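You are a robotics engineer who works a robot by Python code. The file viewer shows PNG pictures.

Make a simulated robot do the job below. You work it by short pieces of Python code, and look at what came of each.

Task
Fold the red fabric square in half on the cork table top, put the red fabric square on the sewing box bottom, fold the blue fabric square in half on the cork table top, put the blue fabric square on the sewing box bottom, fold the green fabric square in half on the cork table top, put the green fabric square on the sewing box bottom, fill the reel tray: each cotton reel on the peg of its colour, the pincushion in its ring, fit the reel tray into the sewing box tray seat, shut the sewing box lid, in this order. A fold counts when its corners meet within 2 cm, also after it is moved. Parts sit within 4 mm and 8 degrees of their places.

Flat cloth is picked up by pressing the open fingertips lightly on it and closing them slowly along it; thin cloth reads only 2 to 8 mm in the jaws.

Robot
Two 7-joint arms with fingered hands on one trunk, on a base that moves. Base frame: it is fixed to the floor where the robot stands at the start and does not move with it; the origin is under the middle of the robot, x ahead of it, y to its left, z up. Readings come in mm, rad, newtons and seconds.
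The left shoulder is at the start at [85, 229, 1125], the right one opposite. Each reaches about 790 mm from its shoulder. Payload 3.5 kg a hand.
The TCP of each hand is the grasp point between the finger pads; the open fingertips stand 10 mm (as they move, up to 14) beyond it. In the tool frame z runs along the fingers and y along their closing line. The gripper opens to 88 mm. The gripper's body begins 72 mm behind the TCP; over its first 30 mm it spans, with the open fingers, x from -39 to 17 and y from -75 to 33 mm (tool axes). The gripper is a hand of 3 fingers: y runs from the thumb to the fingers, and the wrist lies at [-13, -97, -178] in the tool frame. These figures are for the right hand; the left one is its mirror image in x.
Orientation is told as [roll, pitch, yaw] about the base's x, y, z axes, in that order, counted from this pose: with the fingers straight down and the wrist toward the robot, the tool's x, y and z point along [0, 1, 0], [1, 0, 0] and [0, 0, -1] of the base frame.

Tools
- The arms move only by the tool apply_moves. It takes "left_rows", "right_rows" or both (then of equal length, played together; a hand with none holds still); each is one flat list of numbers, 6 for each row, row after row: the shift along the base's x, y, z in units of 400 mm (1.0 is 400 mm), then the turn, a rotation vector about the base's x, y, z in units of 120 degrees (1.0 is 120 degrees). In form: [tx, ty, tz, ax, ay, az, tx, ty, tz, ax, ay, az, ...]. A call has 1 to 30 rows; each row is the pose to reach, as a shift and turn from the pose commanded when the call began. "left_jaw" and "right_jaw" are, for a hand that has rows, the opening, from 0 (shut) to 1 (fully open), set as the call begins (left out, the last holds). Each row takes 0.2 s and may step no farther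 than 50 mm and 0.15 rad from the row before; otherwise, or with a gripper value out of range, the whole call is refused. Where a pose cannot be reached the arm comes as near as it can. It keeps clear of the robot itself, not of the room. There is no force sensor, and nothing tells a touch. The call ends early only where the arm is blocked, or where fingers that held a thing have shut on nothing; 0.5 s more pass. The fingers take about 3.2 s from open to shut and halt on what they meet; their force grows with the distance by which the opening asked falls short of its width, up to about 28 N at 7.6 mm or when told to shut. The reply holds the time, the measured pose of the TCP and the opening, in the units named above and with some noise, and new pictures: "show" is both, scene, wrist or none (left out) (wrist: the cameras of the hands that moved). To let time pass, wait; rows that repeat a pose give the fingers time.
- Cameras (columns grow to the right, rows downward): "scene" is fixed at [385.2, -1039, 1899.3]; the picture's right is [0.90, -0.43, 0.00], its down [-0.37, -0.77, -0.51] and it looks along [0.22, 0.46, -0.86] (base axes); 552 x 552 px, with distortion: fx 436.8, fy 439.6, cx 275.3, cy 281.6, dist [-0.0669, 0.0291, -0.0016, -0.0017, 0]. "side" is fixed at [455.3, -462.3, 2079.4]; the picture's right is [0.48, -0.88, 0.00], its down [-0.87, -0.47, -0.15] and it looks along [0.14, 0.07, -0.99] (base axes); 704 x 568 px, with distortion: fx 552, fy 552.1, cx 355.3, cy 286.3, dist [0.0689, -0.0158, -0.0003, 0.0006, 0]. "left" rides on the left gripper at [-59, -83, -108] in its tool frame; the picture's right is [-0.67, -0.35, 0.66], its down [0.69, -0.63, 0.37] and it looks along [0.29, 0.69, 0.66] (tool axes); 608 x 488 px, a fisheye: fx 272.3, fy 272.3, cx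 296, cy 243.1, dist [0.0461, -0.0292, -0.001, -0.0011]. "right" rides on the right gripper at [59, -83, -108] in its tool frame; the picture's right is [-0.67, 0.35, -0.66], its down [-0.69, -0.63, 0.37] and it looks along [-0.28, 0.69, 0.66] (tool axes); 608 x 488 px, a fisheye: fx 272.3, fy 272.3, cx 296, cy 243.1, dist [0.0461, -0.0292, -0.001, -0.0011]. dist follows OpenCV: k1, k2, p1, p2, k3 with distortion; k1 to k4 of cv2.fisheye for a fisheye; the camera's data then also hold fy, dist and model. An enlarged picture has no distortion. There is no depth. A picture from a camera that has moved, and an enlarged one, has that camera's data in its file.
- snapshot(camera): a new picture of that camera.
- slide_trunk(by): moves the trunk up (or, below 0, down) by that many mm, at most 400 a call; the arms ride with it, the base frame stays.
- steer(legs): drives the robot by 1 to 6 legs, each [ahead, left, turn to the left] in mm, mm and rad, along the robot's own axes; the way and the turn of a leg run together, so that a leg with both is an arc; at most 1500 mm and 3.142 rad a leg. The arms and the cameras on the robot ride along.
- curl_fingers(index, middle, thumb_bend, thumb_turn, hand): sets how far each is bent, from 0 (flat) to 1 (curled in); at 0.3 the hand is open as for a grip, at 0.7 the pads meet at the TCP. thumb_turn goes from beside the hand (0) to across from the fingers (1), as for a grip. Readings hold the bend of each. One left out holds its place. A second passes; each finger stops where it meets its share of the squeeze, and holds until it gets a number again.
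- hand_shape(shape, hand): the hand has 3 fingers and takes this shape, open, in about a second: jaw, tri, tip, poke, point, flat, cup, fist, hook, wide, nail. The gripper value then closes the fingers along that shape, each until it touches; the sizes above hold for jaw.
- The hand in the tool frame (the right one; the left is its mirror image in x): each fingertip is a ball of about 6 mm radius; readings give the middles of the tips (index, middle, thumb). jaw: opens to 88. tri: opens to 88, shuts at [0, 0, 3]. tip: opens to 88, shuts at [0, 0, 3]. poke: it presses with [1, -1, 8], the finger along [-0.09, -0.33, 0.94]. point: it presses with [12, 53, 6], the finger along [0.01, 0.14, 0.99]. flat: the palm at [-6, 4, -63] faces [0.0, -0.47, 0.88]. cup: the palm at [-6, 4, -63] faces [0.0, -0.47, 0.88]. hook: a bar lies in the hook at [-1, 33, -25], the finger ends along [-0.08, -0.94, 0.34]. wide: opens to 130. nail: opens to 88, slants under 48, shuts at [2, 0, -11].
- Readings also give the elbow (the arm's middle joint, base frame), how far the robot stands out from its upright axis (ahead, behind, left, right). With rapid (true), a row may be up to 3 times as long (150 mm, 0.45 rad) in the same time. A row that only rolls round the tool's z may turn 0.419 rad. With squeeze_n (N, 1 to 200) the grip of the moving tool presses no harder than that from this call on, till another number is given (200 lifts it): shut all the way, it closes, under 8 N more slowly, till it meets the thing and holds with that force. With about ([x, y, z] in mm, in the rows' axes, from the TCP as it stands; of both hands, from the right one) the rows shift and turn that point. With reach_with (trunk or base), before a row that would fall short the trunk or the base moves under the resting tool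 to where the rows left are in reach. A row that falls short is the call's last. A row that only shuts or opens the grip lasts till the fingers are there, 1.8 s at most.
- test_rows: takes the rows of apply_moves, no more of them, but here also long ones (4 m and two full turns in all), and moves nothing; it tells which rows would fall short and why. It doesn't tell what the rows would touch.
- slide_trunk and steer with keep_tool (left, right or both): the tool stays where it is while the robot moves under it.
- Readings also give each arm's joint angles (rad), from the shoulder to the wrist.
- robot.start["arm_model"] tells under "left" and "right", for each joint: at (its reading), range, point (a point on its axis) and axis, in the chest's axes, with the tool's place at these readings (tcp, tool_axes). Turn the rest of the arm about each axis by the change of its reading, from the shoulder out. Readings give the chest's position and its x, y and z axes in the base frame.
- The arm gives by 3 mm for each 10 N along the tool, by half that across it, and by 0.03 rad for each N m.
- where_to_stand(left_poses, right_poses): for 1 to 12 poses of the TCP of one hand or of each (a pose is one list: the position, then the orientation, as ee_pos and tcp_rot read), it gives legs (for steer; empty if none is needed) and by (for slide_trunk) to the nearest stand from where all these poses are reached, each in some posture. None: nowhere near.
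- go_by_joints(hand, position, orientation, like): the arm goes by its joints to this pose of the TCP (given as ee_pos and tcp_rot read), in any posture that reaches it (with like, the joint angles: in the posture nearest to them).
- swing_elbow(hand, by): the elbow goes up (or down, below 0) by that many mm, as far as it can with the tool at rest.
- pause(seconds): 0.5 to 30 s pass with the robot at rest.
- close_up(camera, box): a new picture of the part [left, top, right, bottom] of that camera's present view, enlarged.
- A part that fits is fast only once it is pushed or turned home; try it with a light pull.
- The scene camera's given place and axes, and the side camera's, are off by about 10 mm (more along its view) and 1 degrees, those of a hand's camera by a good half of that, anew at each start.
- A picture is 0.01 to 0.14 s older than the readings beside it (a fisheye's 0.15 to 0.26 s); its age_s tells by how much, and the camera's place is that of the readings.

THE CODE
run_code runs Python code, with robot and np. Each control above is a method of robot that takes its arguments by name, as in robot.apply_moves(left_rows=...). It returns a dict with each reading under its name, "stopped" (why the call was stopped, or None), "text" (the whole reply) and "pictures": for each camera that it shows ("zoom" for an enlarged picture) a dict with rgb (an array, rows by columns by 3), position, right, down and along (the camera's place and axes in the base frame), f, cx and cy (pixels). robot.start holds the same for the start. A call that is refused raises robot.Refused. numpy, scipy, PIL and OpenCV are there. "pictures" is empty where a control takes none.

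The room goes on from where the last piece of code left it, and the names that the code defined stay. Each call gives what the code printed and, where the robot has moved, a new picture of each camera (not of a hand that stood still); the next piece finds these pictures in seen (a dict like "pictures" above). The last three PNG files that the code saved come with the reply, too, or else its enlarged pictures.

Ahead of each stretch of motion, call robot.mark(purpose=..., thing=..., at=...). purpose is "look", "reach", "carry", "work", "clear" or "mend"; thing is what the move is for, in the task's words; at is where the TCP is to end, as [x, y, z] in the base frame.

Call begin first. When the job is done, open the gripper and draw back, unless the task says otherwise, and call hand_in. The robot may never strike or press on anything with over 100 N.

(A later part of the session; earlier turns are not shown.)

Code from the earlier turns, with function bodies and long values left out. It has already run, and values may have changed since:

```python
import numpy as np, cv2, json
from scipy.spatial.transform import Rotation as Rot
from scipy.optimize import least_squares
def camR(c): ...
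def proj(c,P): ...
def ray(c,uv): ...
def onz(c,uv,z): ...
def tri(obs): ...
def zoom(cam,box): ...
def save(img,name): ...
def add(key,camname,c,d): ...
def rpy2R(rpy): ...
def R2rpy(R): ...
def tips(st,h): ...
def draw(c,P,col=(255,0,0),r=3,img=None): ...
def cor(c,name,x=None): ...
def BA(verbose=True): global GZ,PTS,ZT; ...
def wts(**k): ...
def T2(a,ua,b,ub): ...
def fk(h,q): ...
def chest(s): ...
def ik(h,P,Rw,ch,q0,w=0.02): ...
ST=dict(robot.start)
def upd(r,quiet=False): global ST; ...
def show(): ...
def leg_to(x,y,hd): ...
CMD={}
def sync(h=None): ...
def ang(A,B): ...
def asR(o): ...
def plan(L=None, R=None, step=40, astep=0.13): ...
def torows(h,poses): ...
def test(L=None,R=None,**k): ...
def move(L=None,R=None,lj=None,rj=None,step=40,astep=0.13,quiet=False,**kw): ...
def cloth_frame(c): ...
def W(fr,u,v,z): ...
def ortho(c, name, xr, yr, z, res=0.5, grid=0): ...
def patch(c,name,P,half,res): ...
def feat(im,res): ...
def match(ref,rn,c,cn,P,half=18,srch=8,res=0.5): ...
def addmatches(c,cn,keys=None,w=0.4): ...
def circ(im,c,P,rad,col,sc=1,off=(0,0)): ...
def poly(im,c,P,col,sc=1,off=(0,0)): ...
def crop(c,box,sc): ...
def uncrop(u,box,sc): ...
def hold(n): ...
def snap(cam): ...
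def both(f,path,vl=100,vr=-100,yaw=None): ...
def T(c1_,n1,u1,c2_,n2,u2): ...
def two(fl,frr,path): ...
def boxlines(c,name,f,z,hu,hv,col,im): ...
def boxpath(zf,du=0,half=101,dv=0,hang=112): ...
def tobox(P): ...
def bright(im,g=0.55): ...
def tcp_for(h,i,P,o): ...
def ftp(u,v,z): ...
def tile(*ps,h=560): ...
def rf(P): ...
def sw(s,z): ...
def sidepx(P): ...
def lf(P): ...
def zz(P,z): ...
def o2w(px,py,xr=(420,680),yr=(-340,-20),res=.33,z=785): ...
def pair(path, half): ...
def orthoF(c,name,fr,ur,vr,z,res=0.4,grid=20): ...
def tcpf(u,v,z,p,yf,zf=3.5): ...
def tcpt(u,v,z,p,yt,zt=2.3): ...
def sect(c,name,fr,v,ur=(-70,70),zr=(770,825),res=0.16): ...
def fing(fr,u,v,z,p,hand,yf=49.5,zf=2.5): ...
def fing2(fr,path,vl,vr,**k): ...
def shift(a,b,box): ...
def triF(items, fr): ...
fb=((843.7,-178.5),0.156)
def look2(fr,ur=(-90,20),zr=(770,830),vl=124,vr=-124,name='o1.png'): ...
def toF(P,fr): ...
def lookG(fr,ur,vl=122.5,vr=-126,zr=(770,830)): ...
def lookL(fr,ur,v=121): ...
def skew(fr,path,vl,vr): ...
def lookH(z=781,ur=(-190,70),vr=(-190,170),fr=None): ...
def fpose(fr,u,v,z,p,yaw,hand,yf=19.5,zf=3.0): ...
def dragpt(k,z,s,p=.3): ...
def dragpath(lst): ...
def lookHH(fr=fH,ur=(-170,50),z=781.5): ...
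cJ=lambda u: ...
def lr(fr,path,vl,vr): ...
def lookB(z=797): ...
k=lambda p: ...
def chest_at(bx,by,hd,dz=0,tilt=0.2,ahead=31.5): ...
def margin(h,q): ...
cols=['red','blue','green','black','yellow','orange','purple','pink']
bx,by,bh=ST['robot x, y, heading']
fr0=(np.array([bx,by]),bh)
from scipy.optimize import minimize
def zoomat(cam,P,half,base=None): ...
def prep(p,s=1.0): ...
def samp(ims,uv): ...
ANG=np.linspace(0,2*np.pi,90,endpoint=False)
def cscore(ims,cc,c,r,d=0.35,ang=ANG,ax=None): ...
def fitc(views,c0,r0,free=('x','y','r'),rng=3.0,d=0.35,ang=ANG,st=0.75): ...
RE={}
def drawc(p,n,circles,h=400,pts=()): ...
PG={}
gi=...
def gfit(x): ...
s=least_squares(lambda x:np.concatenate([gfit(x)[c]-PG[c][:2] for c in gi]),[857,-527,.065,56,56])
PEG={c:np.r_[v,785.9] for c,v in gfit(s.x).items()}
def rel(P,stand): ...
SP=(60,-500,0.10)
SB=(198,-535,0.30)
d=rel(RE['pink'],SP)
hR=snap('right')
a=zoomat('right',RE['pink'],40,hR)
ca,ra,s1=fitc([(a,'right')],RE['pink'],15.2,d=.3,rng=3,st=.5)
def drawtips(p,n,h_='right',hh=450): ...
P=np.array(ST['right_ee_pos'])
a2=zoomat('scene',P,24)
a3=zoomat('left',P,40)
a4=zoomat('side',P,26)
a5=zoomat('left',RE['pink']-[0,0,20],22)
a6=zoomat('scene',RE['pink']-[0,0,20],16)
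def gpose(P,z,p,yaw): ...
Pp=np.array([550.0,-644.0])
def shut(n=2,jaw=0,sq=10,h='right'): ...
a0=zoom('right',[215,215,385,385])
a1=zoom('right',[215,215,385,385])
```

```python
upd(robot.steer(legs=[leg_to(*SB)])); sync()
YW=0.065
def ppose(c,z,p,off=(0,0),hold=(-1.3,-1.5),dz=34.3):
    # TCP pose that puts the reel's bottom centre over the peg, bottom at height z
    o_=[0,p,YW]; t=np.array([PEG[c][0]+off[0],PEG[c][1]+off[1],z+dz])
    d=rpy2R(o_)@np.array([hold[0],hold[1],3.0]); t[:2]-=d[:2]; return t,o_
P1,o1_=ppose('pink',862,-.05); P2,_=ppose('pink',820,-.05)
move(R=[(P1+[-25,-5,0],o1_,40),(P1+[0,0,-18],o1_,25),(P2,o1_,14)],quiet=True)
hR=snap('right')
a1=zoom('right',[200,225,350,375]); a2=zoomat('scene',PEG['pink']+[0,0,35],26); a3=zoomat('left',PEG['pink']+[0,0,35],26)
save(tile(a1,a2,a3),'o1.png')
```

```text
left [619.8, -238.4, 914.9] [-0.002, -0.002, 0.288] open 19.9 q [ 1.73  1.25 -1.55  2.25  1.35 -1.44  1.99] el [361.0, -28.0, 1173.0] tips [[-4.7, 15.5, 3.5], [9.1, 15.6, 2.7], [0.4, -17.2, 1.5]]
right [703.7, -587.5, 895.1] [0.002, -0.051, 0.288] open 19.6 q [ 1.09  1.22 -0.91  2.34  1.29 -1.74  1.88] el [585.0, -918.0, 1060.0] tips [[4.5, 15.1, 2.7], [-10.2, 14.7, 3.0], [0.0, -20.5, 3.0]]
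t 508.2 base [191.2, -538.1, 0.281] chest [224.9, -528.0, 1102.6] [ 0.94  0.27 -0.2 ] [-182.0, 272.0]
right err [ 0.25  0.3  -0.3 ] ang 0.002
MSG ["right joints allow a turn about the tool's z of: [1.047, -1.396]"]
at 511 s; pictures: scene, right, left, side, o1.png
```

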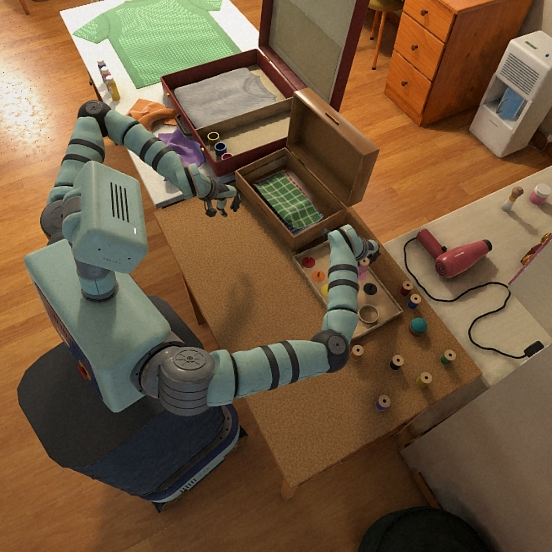

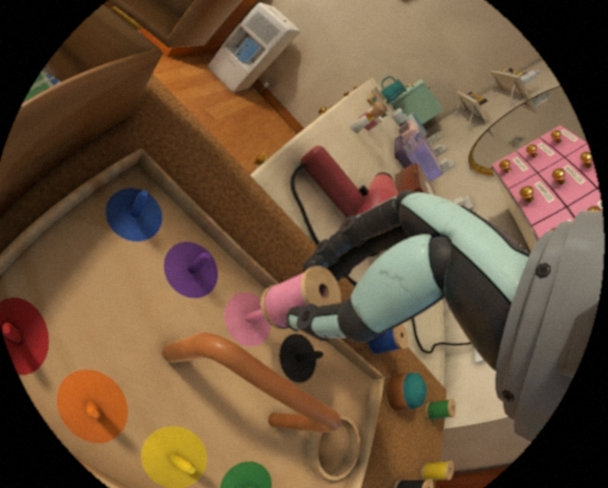

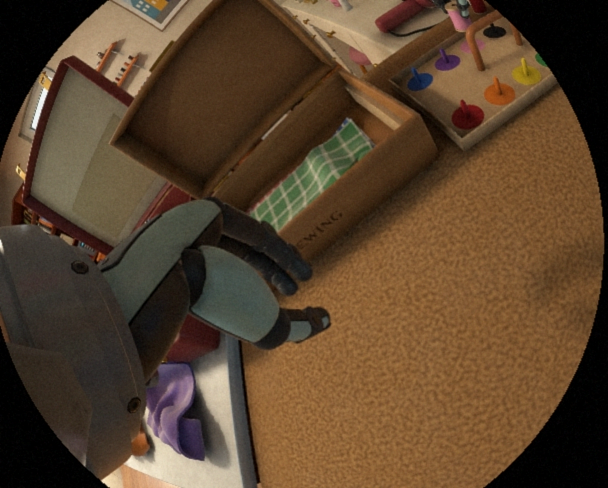

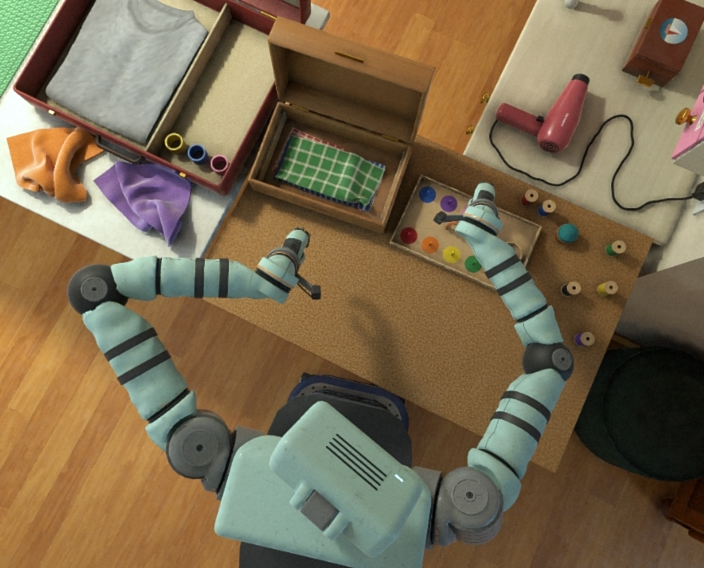

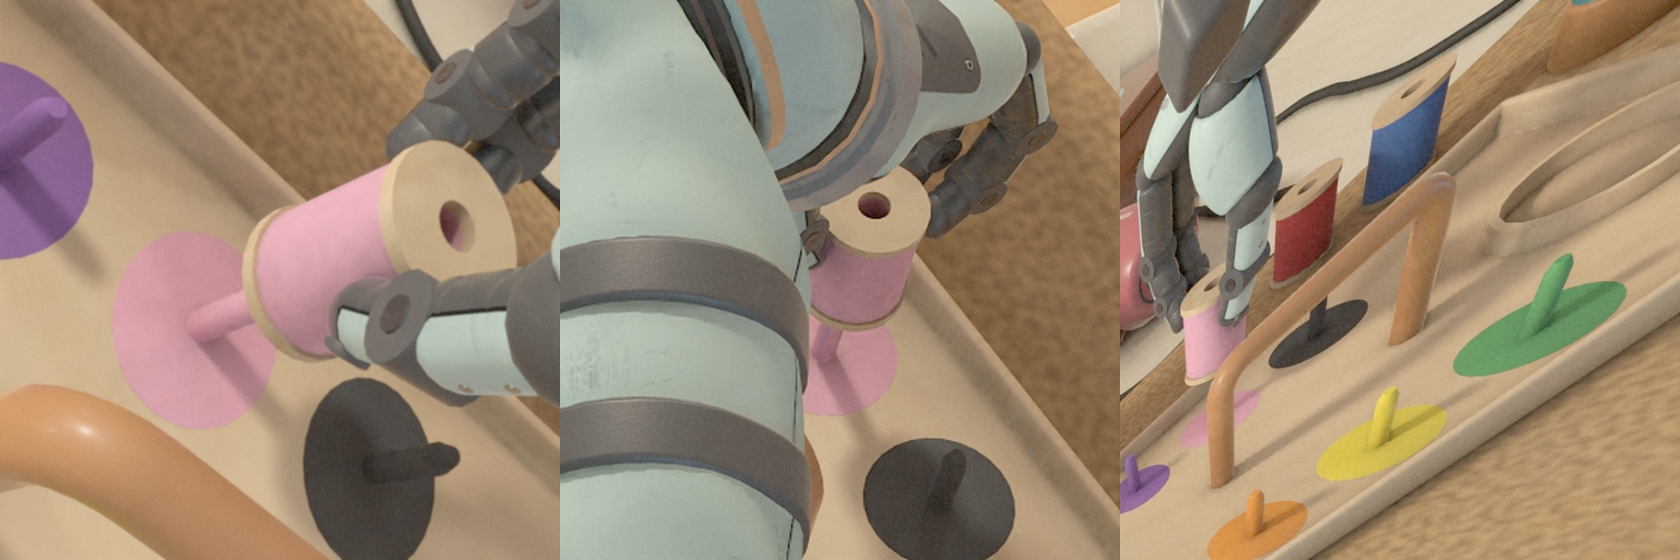

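```python
def cscore(ims,cc,c,r,d=0.35,ang=ANG,ax=None):
    e=np.c_[np.cos(ang),np.sin(ang),0*ang]
    if ax is not None: e=e@ax.T
    a=samp(ims,proj(cc,c+(r-d)*e)); b=samp(ims,proj(cc,c+(r+d)*e))
    return np.mean(np.sqrt(np.linalg.norm(a-b,axis=1)+1e-4))
def neararc(cc,c,half=1.25,far=False):
    d=cc['position']-c; a0=np.arctan2(d[1],d[0])+(np.pi if far else 0); return a0+np.linspace(-half,half,50)
RH=40.5
def fitreel(p,n,B0,H=None,rng=3):
    H=RH if H is None else H
    cc=cor(p,n); T0=np.array(B0)+[0,0,H]
    t,_,s1=fitc([(p,n)],T0,4.5,free=('x','y'),rng=rng,d=.25,st=.4)
    t2,_,s2=fitc([(p,n)],t,15.0,free=('x','y'),rng=.8,d=.25,st=.4)
    # bottom: outer silhouette, and the line between flange and thread
    ims=prep(p); ang=neararc(cc,np.array(B0))
    def f(x,d=.22):
        b=np.array([x[0],x[1],B0[2]])
        return -(cscore(ims,cc,b,15.0,d,ang)+0.6*cscore(ims,cc,b+[0,0,2.0],TR,d,ang))
    g=np.arange(-2.4,2.41,.4); c0=t[:2]
    best=min((f(c0+[a,b],.35),a,b) for a in g for b in g); x0=c0+best[1:]
    s=minimize(f,x0,method='Nelder-Mead',options=dict(initial_simplex=np.vstack([x0,x0+.3*np.eye(2)]),xatol=.02))
    return t,t2,np.r_[s.x,B0[2]]
TR=13.6
tcp=np.array(ST['right_ee_pos']); B0=np.array([PEG['pink'][0],PEG['pink'][1],tcp[2]-34.3]); out=[]
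for p,n in ((a1,'right'),(a2,'scene')):
    dc,dr,_=fitc([(p,n)],PEG['pink'],21,free=('x','y'),rng=3.5,d=.3,st=.5)
    t,t2,b=fitreel(p,n,B0,rng=4)
    print(n,'disc',np.round(dc-PEG['pink'],2)[:2],'hole',np.round(t-dc,2)[:2],'top',np.round(t2-dc,2)[:2],'bottom',np.round(b-dc,2)[:2])
    out.append(drawc(p,n,[(dc,21),(dc,3.5),(t,4.5),(t2,15),(b,15),(b+[0,0,2],TR)],750))
save(np.hstack(out),'o1.png')
```

```text
right disc [-0.25 -0.18] hole [ 0.86 -0.72] top [ 1.35 -0.62] bottom [ 1.83 -0.79]
scene disc [-0.29  0.07] hole [ 0.76 -0.11] top [ 0.89 -0.17] bottom [1.98 0.06]
at 511 s; pictures: o1.png
```

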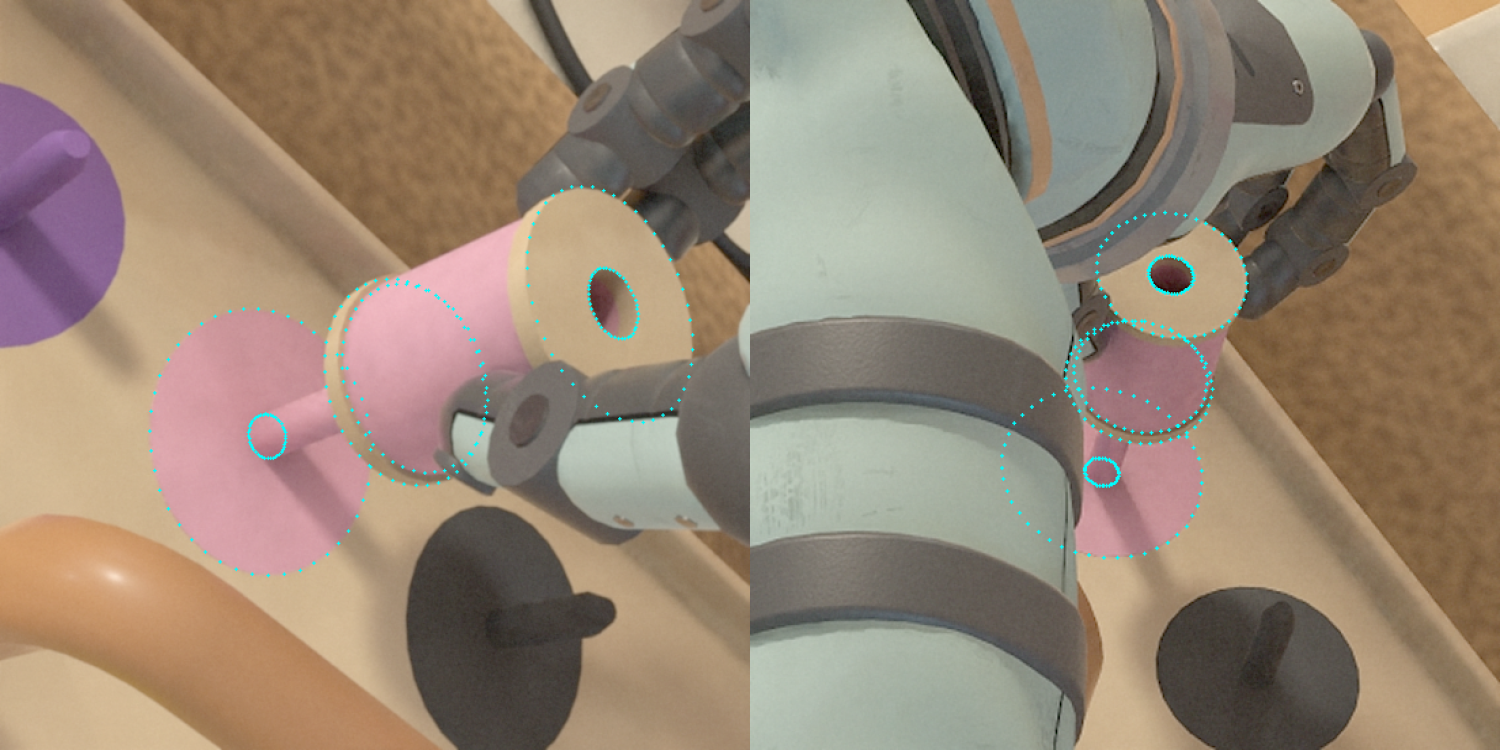

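```python
def insert(c,p,off,dz=34.3):
    path=[(*ppose(c,813,p,off,dz=dz),4),(*ppose(c,806,p,off,dz=dz),3.5),(*ppose(c,790,p,off,dz=dz),8),(*ppose(c,786.0,p,off,dz=dz),4)]
    move(R=path,quiet=True); print(ST['right_opening'],ST['right_fingertips'])
insert('pink',-.05,(-1.4,0.4))
a1=zoom('right',[200,225,350,375]); a2=zoomat('scene',PEG['pink']+[0,0,25],26)
B0=PEG['pink']
save(np.hstack([drawc(p,n,[(B0,21),(B0,15),(B0+[0,0,RH],15)],600) for p,n in ((a1,'right'),(a2,'scene'))]),'o1.png')
```

```text
right err [ 0.65  0.1  -0.4 ] ang 0.002
MSG ["right joints allow a turn about the tool's z of: [1.047, -1.396]"]
21.5 [[3.8, 14.2, 3.1], [-8.4, 14.8, 2.7], [0.0, -20.5, 3.0]]
at 512 s; pictures: scene, right, side, o1.png
```

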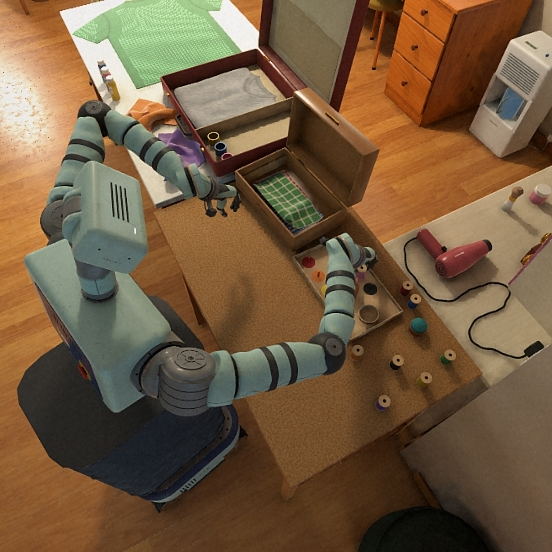

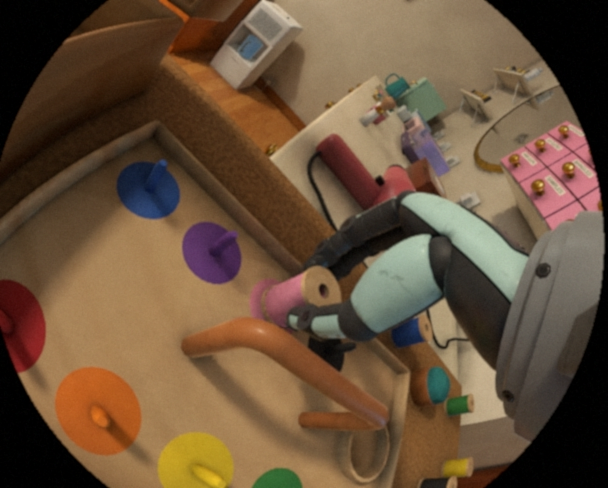

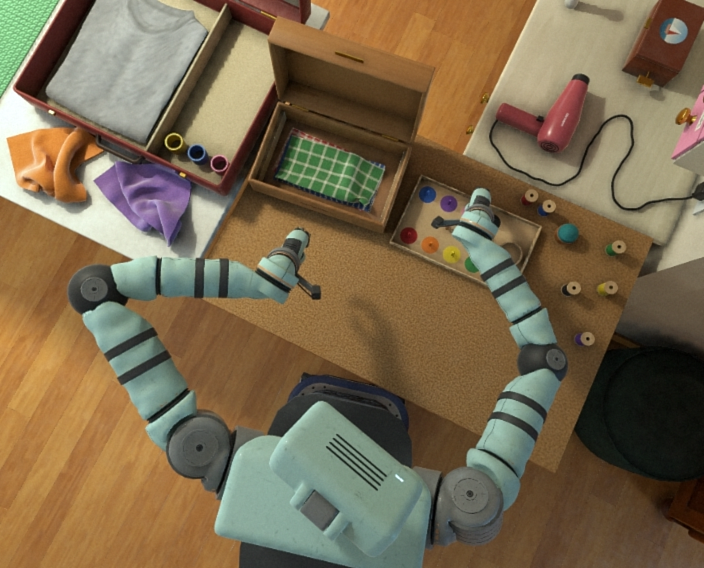

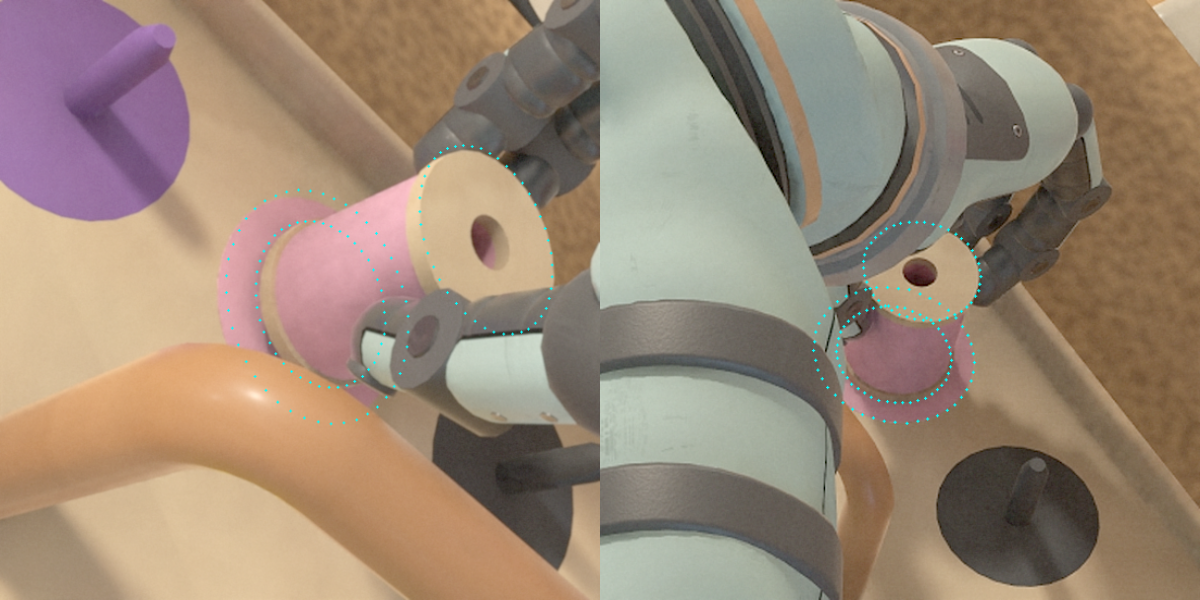

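```python
def arc(P0,o0,P1,o1,ztop,up=14,down=14,vmax=44,v0=12,v1=9,acc=12):
    # waypoints (one per row): straight up, a rounded crossing at about ztop, straight down
    P0=np.array(P0,float); P1=np.array(P1,float); A=P0+[0,0,up]; D=P1+[0,0,down]
    t=np.linspace(0,1,200)[:,None]; dxy=(D-A)*[1,1,0]; L_=np.linalg.norm(dxy); e=dxy/max(L_,1e-6)
    ra=min(max(ztop-A[2],0),L_/2,45); rd=min(max(ztop-D[2],0),L_/2,45)
    Ca=np.r_[A[:2],max(ztop,A[2])]; Cd=np.r_[D[:2],max(ztop,D[2])]
    def q(a,b,c): return (1-t)**2*a+2*t*(1-t)*b+t**2*c
    pts=np.vstack([P0,A,q(Ca-[0,0,ra],Ca,Ca+e*ra),q(Cd-e*rd,Cd,Cd-[0,0,rd]),D,P1])
    s=np.r_[0,np.cumsum(np.linalg.norm(np.diff(pts,axis=0),axis=1))]; S=s[-1]
    n=2
    while True:
        i=np.arange(n); v=np.minimum(vmax,np.minimum(v0+acc*i,v1+acc*(n-1-i)))
        if v.sum()>=S: break
        n+=1
    ss=np.cumsum(v)*S/v.sum(); out=[]
    R0=Rot.from_matrix(asR(o0)); R1=Rot.from_matrix(asR(o1)); rv=(R1*R0.inv()).as_rotvec()
    for x in ss:
        P=np.array([np.interp(x,s,pts[:,k]) for k in range(3)])
        f=np.clip((x-up-10)/max(S-up-down-20,1),0,1); f=f*f*(3-2*f)
        out.append((P,(Rot.from_rotvec(rv*f)*R0).as_matrix(),60))
    return out
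PIT={c:(-.15 if c in('red','orange','yellow','green') else -.05) for c in cols}; PIT['red']=-.1; PIT['orange']=-.1
def release(c,jaw=.44):
    robot.mark(purpose="clear", thing=c+" cotton reel", at=[float(x) for x in CMD['right'][0]+[0,0,50]])
    shut(1,jaw)
def fetch(c,yaw,jaw=.52,ztop=878):
    P,o_=gpose(RE[c],813.5,PIT[c],yaw)
    robot.mark(purpose="reach", thing=c+" cotton reel", at=[float(x) for x in P])
    move(R=arc(*CMD['right'],P,o_,ztop,up=30,down=25,v0=16),rj=jaw,quiet=True)
    global aPre; aPre=zoom('right',[215,215,385,385])
    shut(1)
    return ST['right_ee_pos'][2]-779.2
def carry(c,dz,off=(-1.2,0.3),ztop=895):
    P,o_=ppose(c,820,PIT[c],off,dz=dz)
    robot.mark(purpose="carry", thing=c+" cotton reel", at=[float(x) for x in P-[0,0,34]])
    move(R=arc(*CMD['right'],P,o_,ztop,up=40,down=12,v0=10),quiet=True)
    print('opening',ST['right_opening'],ST['right_fingertips'])
def measure(c,dz,extra=None):
    a1=zoom('right',[200,225,350,375]); a2=zoomat('scene',PEG[c]+[0,0,35],26)
    B0=np.array([PEG[c][0],PEG[c][1],ST['right_ee_pos'][2]-dz+0.3]); out=[]; res={}
    for p,n in ((a1,'right'),(a2,'scene')):
        dc,dr,_=fitc([(p,n)],PEG[c],21,free=('x','y'),rng=2.5,d=.3,st=.5)
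        t,t2,b=fitreel(p,n,B0,rng=4); res[n]=(b-dc)[:2]
        print(n,'disc',np.round(dc-PEG[c],2)[:2],'hole',np.round(t-dc,2)[:2],'top',np.round(t2-dc,2)[:2],'bottom',np.round(b-dc,2)[:2])
        out.append(drawc(p,n,[(dc,21),(dc,3.5),(t,4.5),(t2,15),(b,15),(b+[0,0,2],TR)],640))
    if extra is not None: out.append(tile(extra,h=640)[:,:520])
    save(np.hstack(out),'o1.png'); return res
release('pink')
dz=fetch('black',0.0)
carry('black',dz)
res=measure('black',dz,aPre)
```

```text
opening 37.2 [[5.1, 25.0, 3.5], [-9.3, 25.4, 3.4], [-1.2, -25.4, 2.6]] t 513.6
right err [-0.22 -0.4  -0.1 ] ang 0.004
MSG ["right joints allow a turn about the tool's z of: [1.396, -0.349]"]
opening 20.7 [[5.1, 16.0, 4.1], [-9.5, 16.4, 3.5], [-0.3, -19.7, 2.0]] t 518.4
right err [ 0.26  0.06 -0.3 ] ang 0.002
MSG ["right joints allow a turn about the tool's z of: [1.396, -1.571]"]
opening 20.1 [[6.7, 15.5, 3.8], [-9.5, 16.4, 3.5], [1.0, -20.4, 3.0]]
right disc [-0.3  -0.11] hole [0.3 1.2] top [0.17 1.24] bottom [0.53 0.6 ]
scene disc [-0.45 -0.03] hole [0.58 1.85] top [0.7 1.7] bottom [0.77 1.37]
at 522 s; pictures: scene, right, side, o1.png
```

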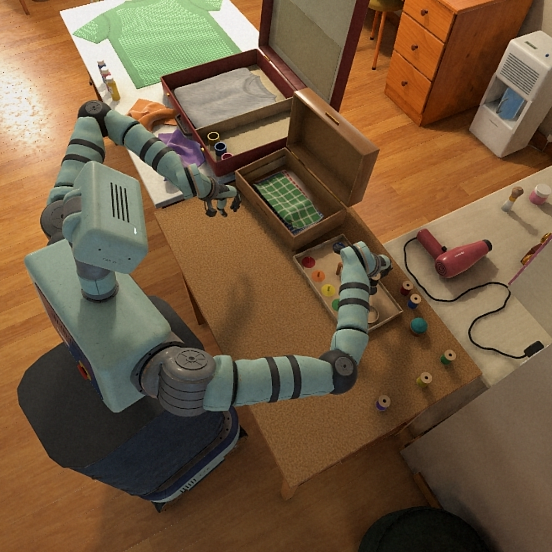

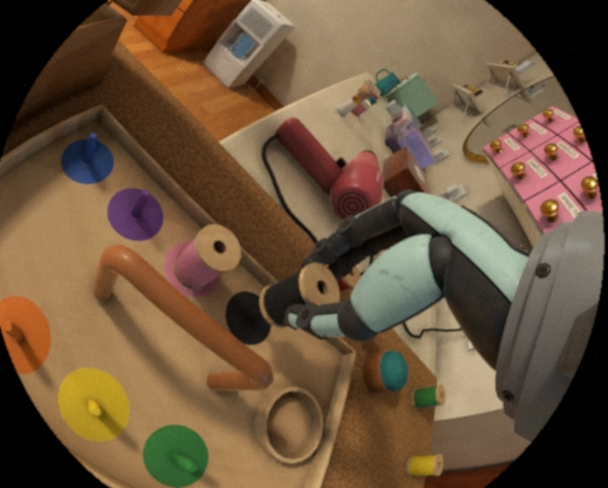

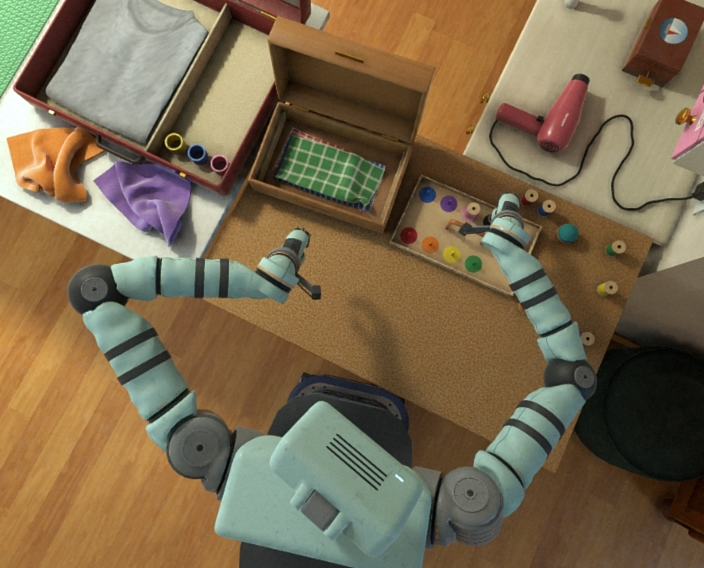

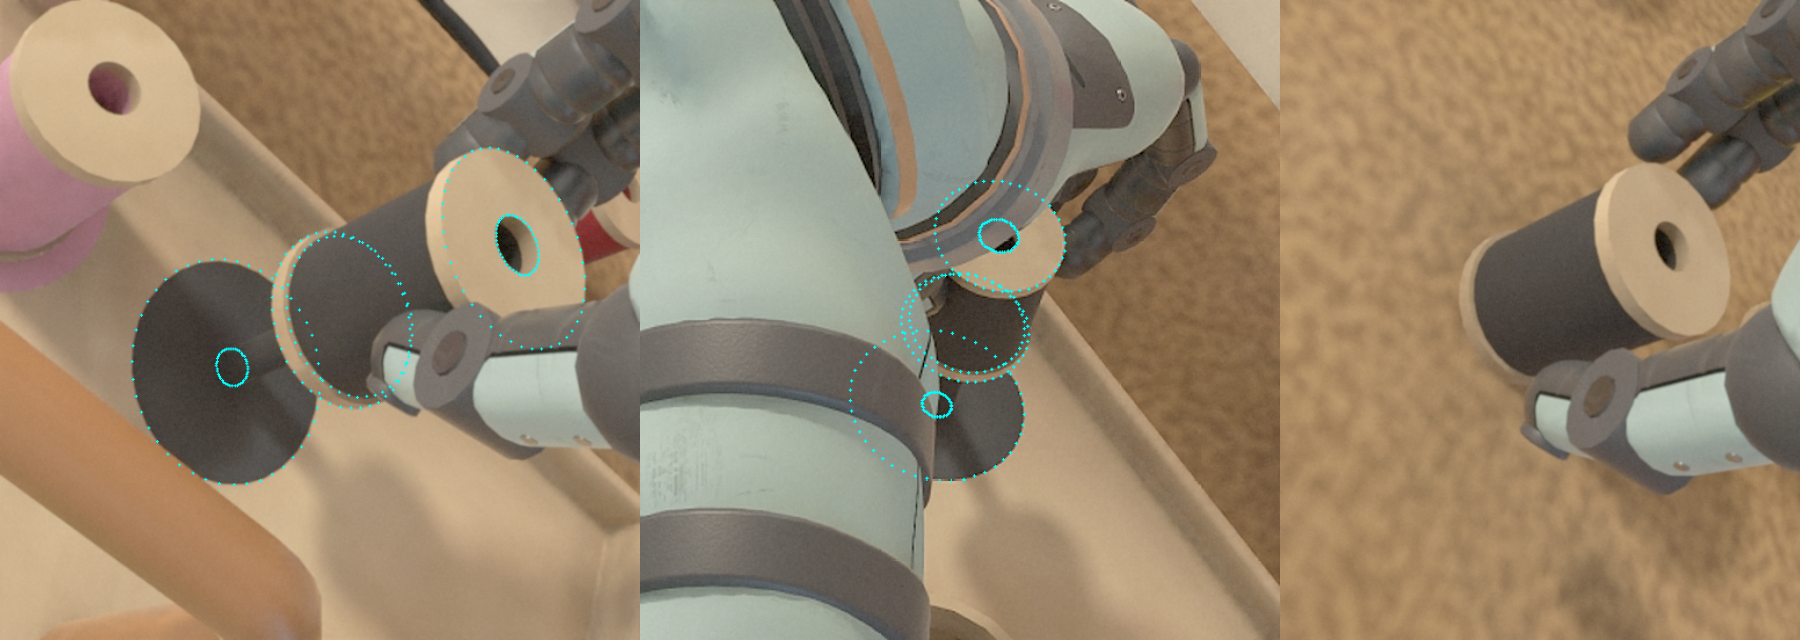

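```python
def seated(c):
    a1=zoom('right',[200,225,350,375]); T0=PEG[c]+[0,0,RH]
    t,_,s1=fitc([(a1,'right')],T0,4.5,free=('x','y'),rng=4,d=.25,st=.4); t2,_,s2=fitc([(a1,'right')],t,15,free=('x','y'),rng=1,d=.25,st=.4)
    lag=ST['right_ee_pos'][2]-CMD['right'][0][2]
    ok=np.linalg.norm((t2-T0)[:2])<2.2 and s1>.45 and lag<1.6
    print(c,'seated?',ok,np.round(t2-T0,2)[:2],round(s1,2),round(s2,2),'lag',round(lag,1))
    save(drawc(a1,'right',[(PEG[c],21),(PEG[c],15),(T0,15),(T0,4.5)],420),'o2.png'); return ok
def step(c,off,nxt,yaw,jaw=.44):
    global dz,res
    insert(c,PIT[c],off,dz)
    if not seated(c): return
    release(c,jaw)
    if nxt:
        dz=fetch(nxt,yaw)
        if not 17<ST['right_opening']<27: print('odd grip'); return
        carry(nxt,dz); res=measure(nxt,dz,aPre)
step('black',(-1.6,-0.6),'purple',-0.05)
```

```text
right err [-0.04 -0.44  0.  ] ang 0.004
MSG ["right joints allow a turn about the tool's z of: [1.222, -1.396]"]
20.1 [[6.7, 15.5, 3.8], [-9.5, 16.4, 3.5], [1.0, -20.4, 3.0]]
black seated? True [-0.41 -0.46] 0.91 0.62 lag 0.0
opening 38.8 [[4.5, 24.3, 2.6], [-9.4, 25.4, 3.7], [-0.3, -25.9, 2.9]] t 524.8
right err [-0.07  0.23 -0.2 ] ang 0.003
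MSG ["right joints allow a turn about the tool's z of: [1.222, -0.175]"]
opening 22.8 [[5.2, 17.3, 2.9], [-10.3, 17.7, 3.0], [-0.4, -18.1, 2.5]] t 530.3
right err [ 0.15 -0.05 -0.2 ] ang 0.006
MSG ["right joints allow a turn about the tool's z of: [0.873, -1.396]"]
opening 22.0 [[4.6, 15.5, 2.7], [-9.3, 16.5, 3.5], [0.4, -18.0, 3.1]]
right disc [-0.32 -0.17] hole [ 1.17 -1.88] top [ 1.34 -1.72] bottom [ 1.8  -1.85]
scene disc [-0.36 -0.08] hole [ 1.14 -1.24] top [ 1.13 -1.5 ] bottom [ 1.65 -0.97]
at 535 s; pictures: scene, right, side, o2.png, o1.png
```

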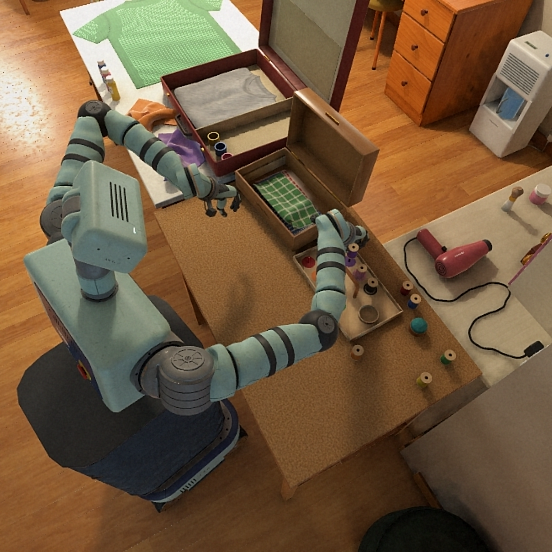

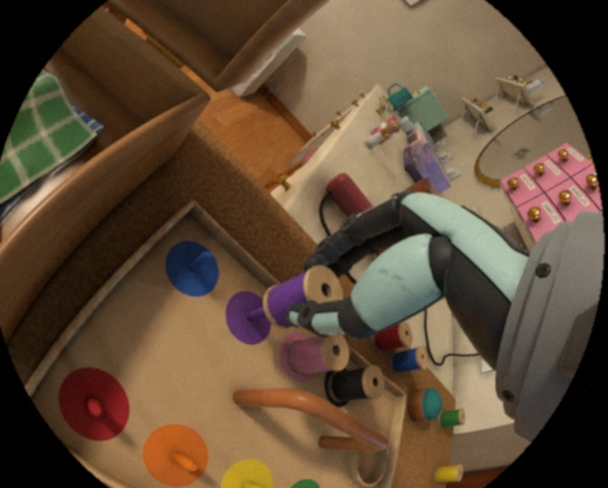

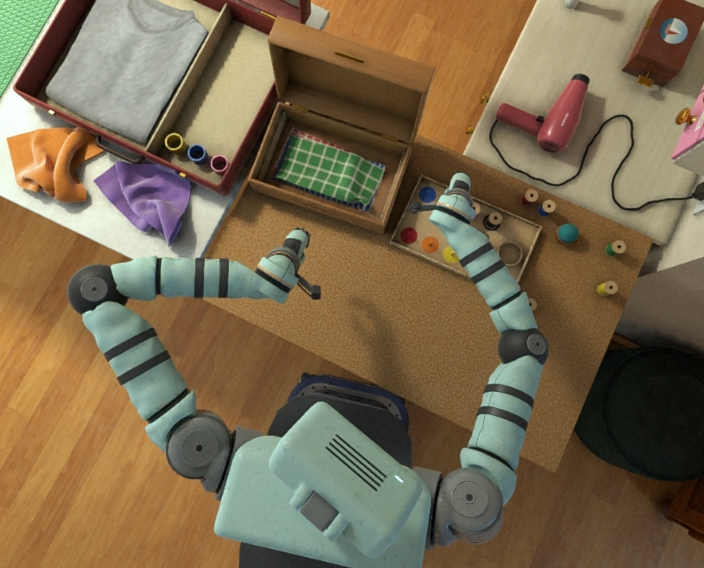

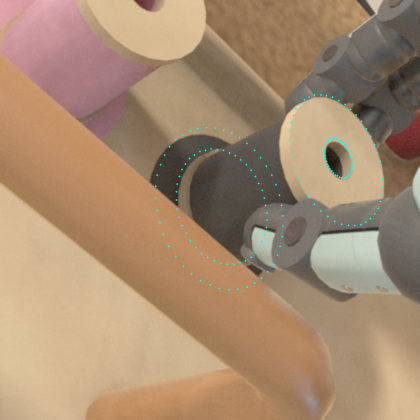

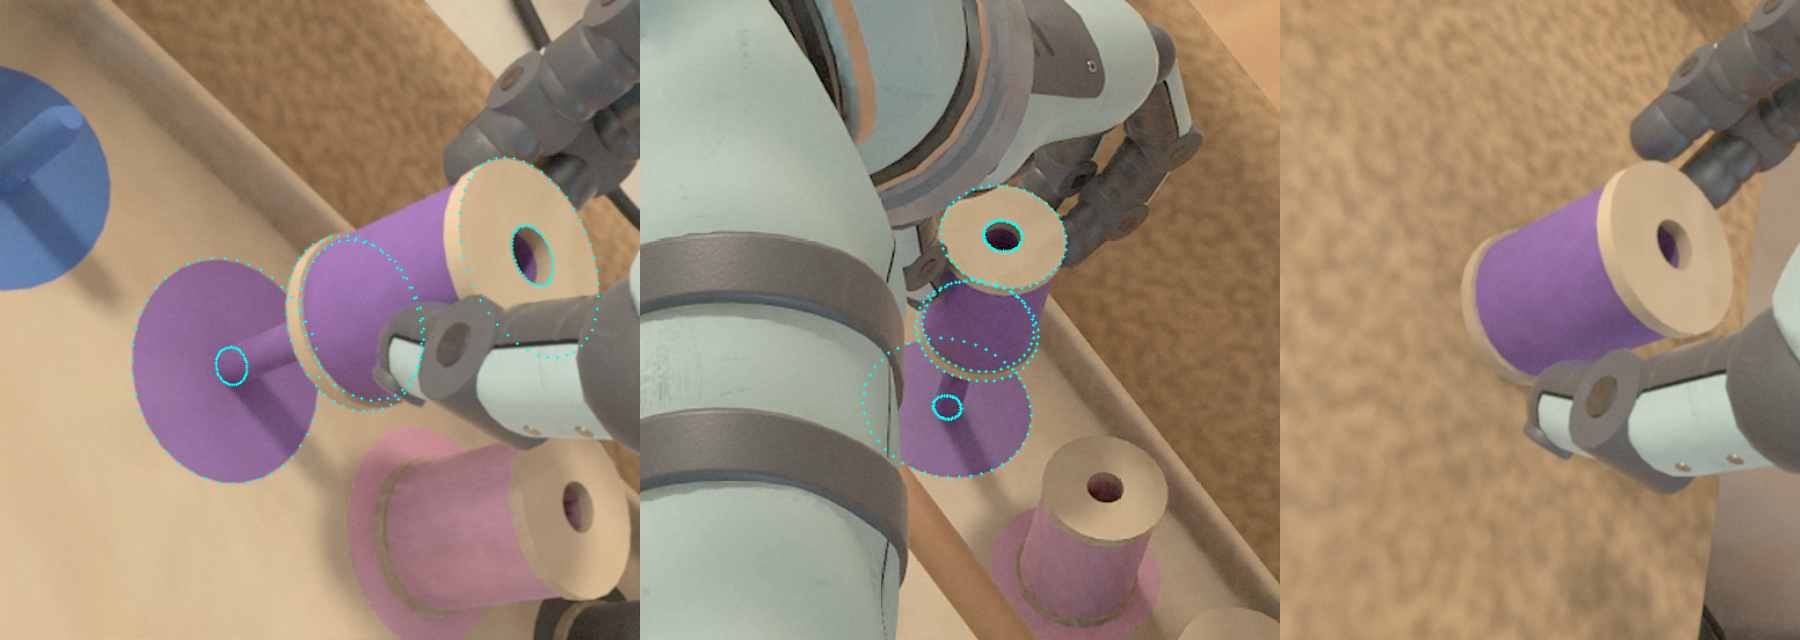

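```python
PIT['blue']=-.1
r=test(R=[(*gpose(RE['blue'],878,-.1,.06),45),(*gpose(RE['blue'],813.5,-.1,.06),45),(*gpose(RE['red'],813.5,-.1,.08),45),(*gpose(RE['green'],813.5,-.15,-.05),45),(*ppose('blue',860,-.1),45),(*ppose('blue',786,-.1),45)])
if 'every row' in r['text']: step('purple',(-2.65,1.7),'blue',0.06)
```

```text
29 rows: every row is in reach
right fingertips at the last pose, as now bent (base frame): [[923.0, -406.0, 819.0], [925.0, -419.0, 819.0], [889.0, -412.0, 815.0]]
right err [ 0.3   0.15 -0.3 ] ang 0.006
MSG ["right joints allow a turn about the tool's z of: [0.698, -1.222]"]
22.0 [[4.6, 15.5, 2.7], [-9.3, 16.5, 3.5], [0.4, -18.0, 3.1]]
purple seated? True [-0.25 -0.4 ] 0.85 0.59 lag -0.3
opening 37.6 [[5.6, 25.1, 2.9], [-9.6, 25.3, 2.8], [-0.5, -26.1, 2.8]] t 537.9
right err [-0.32 -0.08  0.3 ] ang 0.005
MSG ["right joints allow a turn about the tool's z of: [0.873, -0.524]"]
opening 23.2 [[5.2, 18.5, 3.2], [-8.2, 18.0, 2.8], [0.5, -17.8, 1.6]] t 542.6
right err [0.19 0.4  0.  ] ang 0.004
MSG ["right joints allow a turn about the tool's z of: [0.524, -1.222]"]
opening 22.6 [[5.3, 17.4, 3.3], [-8.9, 17.0, 3.6], [-0.5, -18.3, 3.0]]
right disc [ 0.41 -0.46] hole [1.18 1.41] top [1.24 1.54] bottom [1.9  1.22]
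scene disc [-0.29 -0.09] hole [1.62 1.55] top [1.6  1.47] bottom [2.12 1.68]
at 546 s; pictures: scene, right, side, o2.png, o1.png
```

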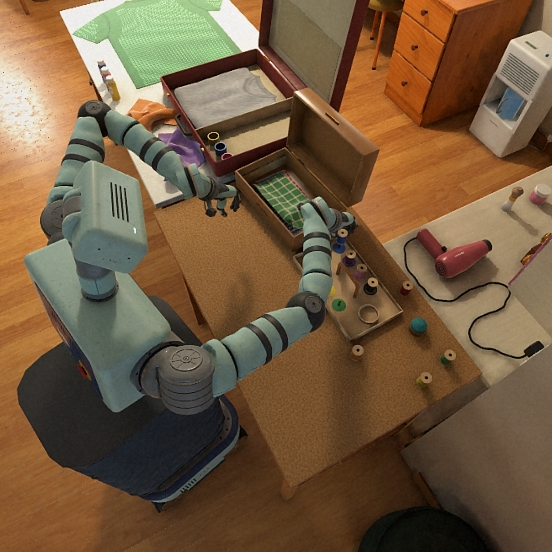

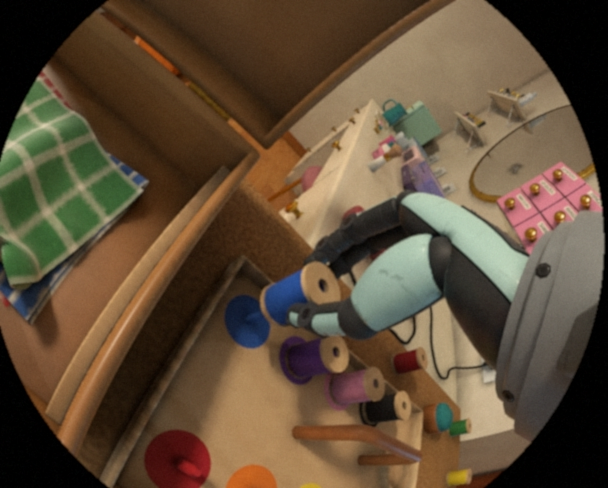

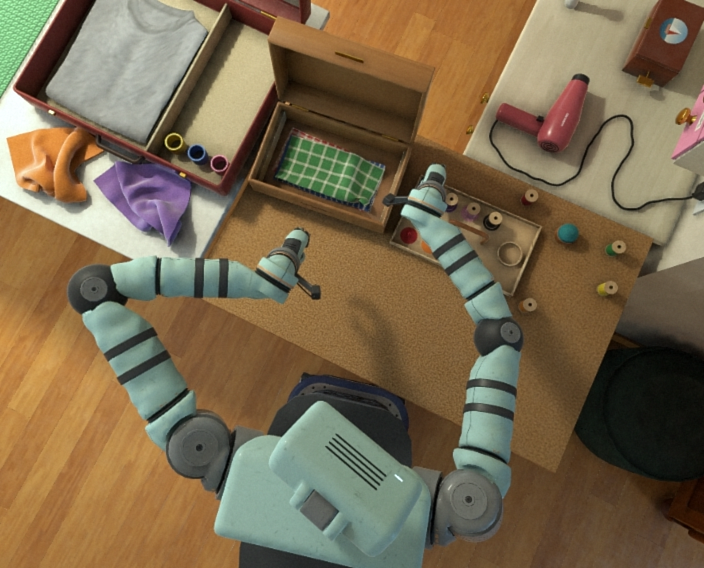

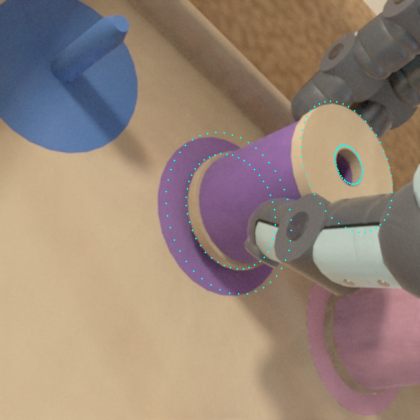

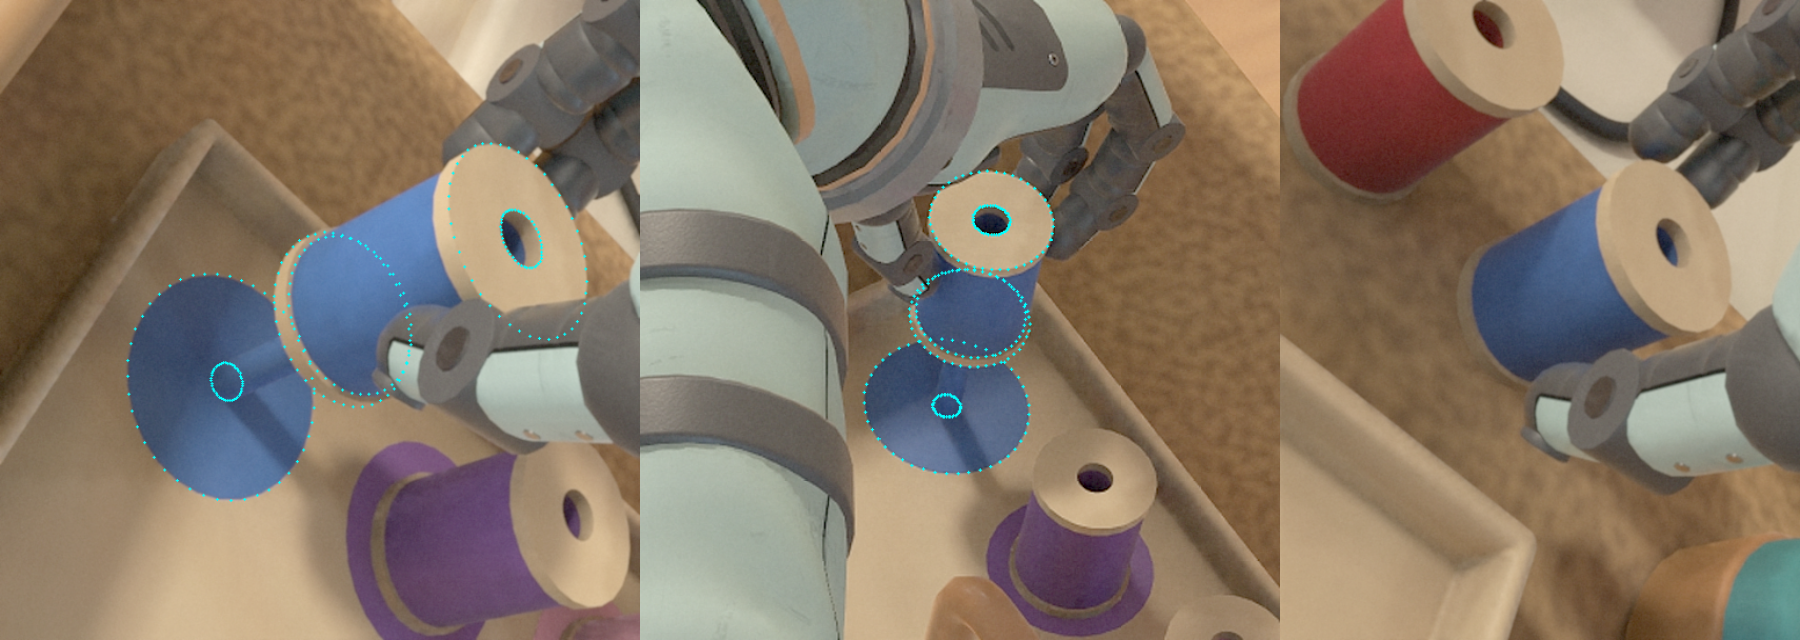

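```python
carry.__defaults__=((-2.4,0.0),895)
step('blue',(-2.9,-1.1),'red',0.08)
```

```text
right err [-0.31 -0.1  -0.1 ] ang 0.004
MSG ["right joints allow a turn about the tool's z of: [0.524, -1.222]"]
22.6 [[5.3, 17.4, 3.3], [-8.9, 17.0, 3.6], [-0.5, -18.3, 3.0]]
blue seated? True [-0.26 -0.8 ] 0.84 0.59 lag -0.1
opening 37.2 [[5.9, 25.2, 2.9], [-9.1, 24.7, 4.5], [-0.7, -26.2, 3.0]] t 549.0
right err [ 0.16  0.27 -0.6 ] ang 0.002
MSG ["right joints allow a turn about the tool's z of: [0.698, -0.524]"]
opening 23.8 [[4.3, 16.7, 2.6], [-10.1, 16.9, 3.1], [0.7, -18.7, 2.8]] t 553.9
right err [ 0.19 -0.51 -0.4 ] ang 0.005
MSG ["right joints allow a turn about the tool's z of: [0.873, -2.443]"]
opening 22.0 [[4.3, 16.7, 2.6], [-10.1, 17.5, 3.9], [-0.2, -18.7, 3.9]]
right disc [ 1.06 -1.39] hole [-1.43  0.33] top [-1.44  0.37] bottom [-0.69  0.52]
scene disc [0.06 0.7 ] hole [-0.66 -1.24] top [-0.67 -1.37] bottom [ 0.24 -0.85]
at 558 s; pictures: scene, right, side, o2.png, o1.png
```

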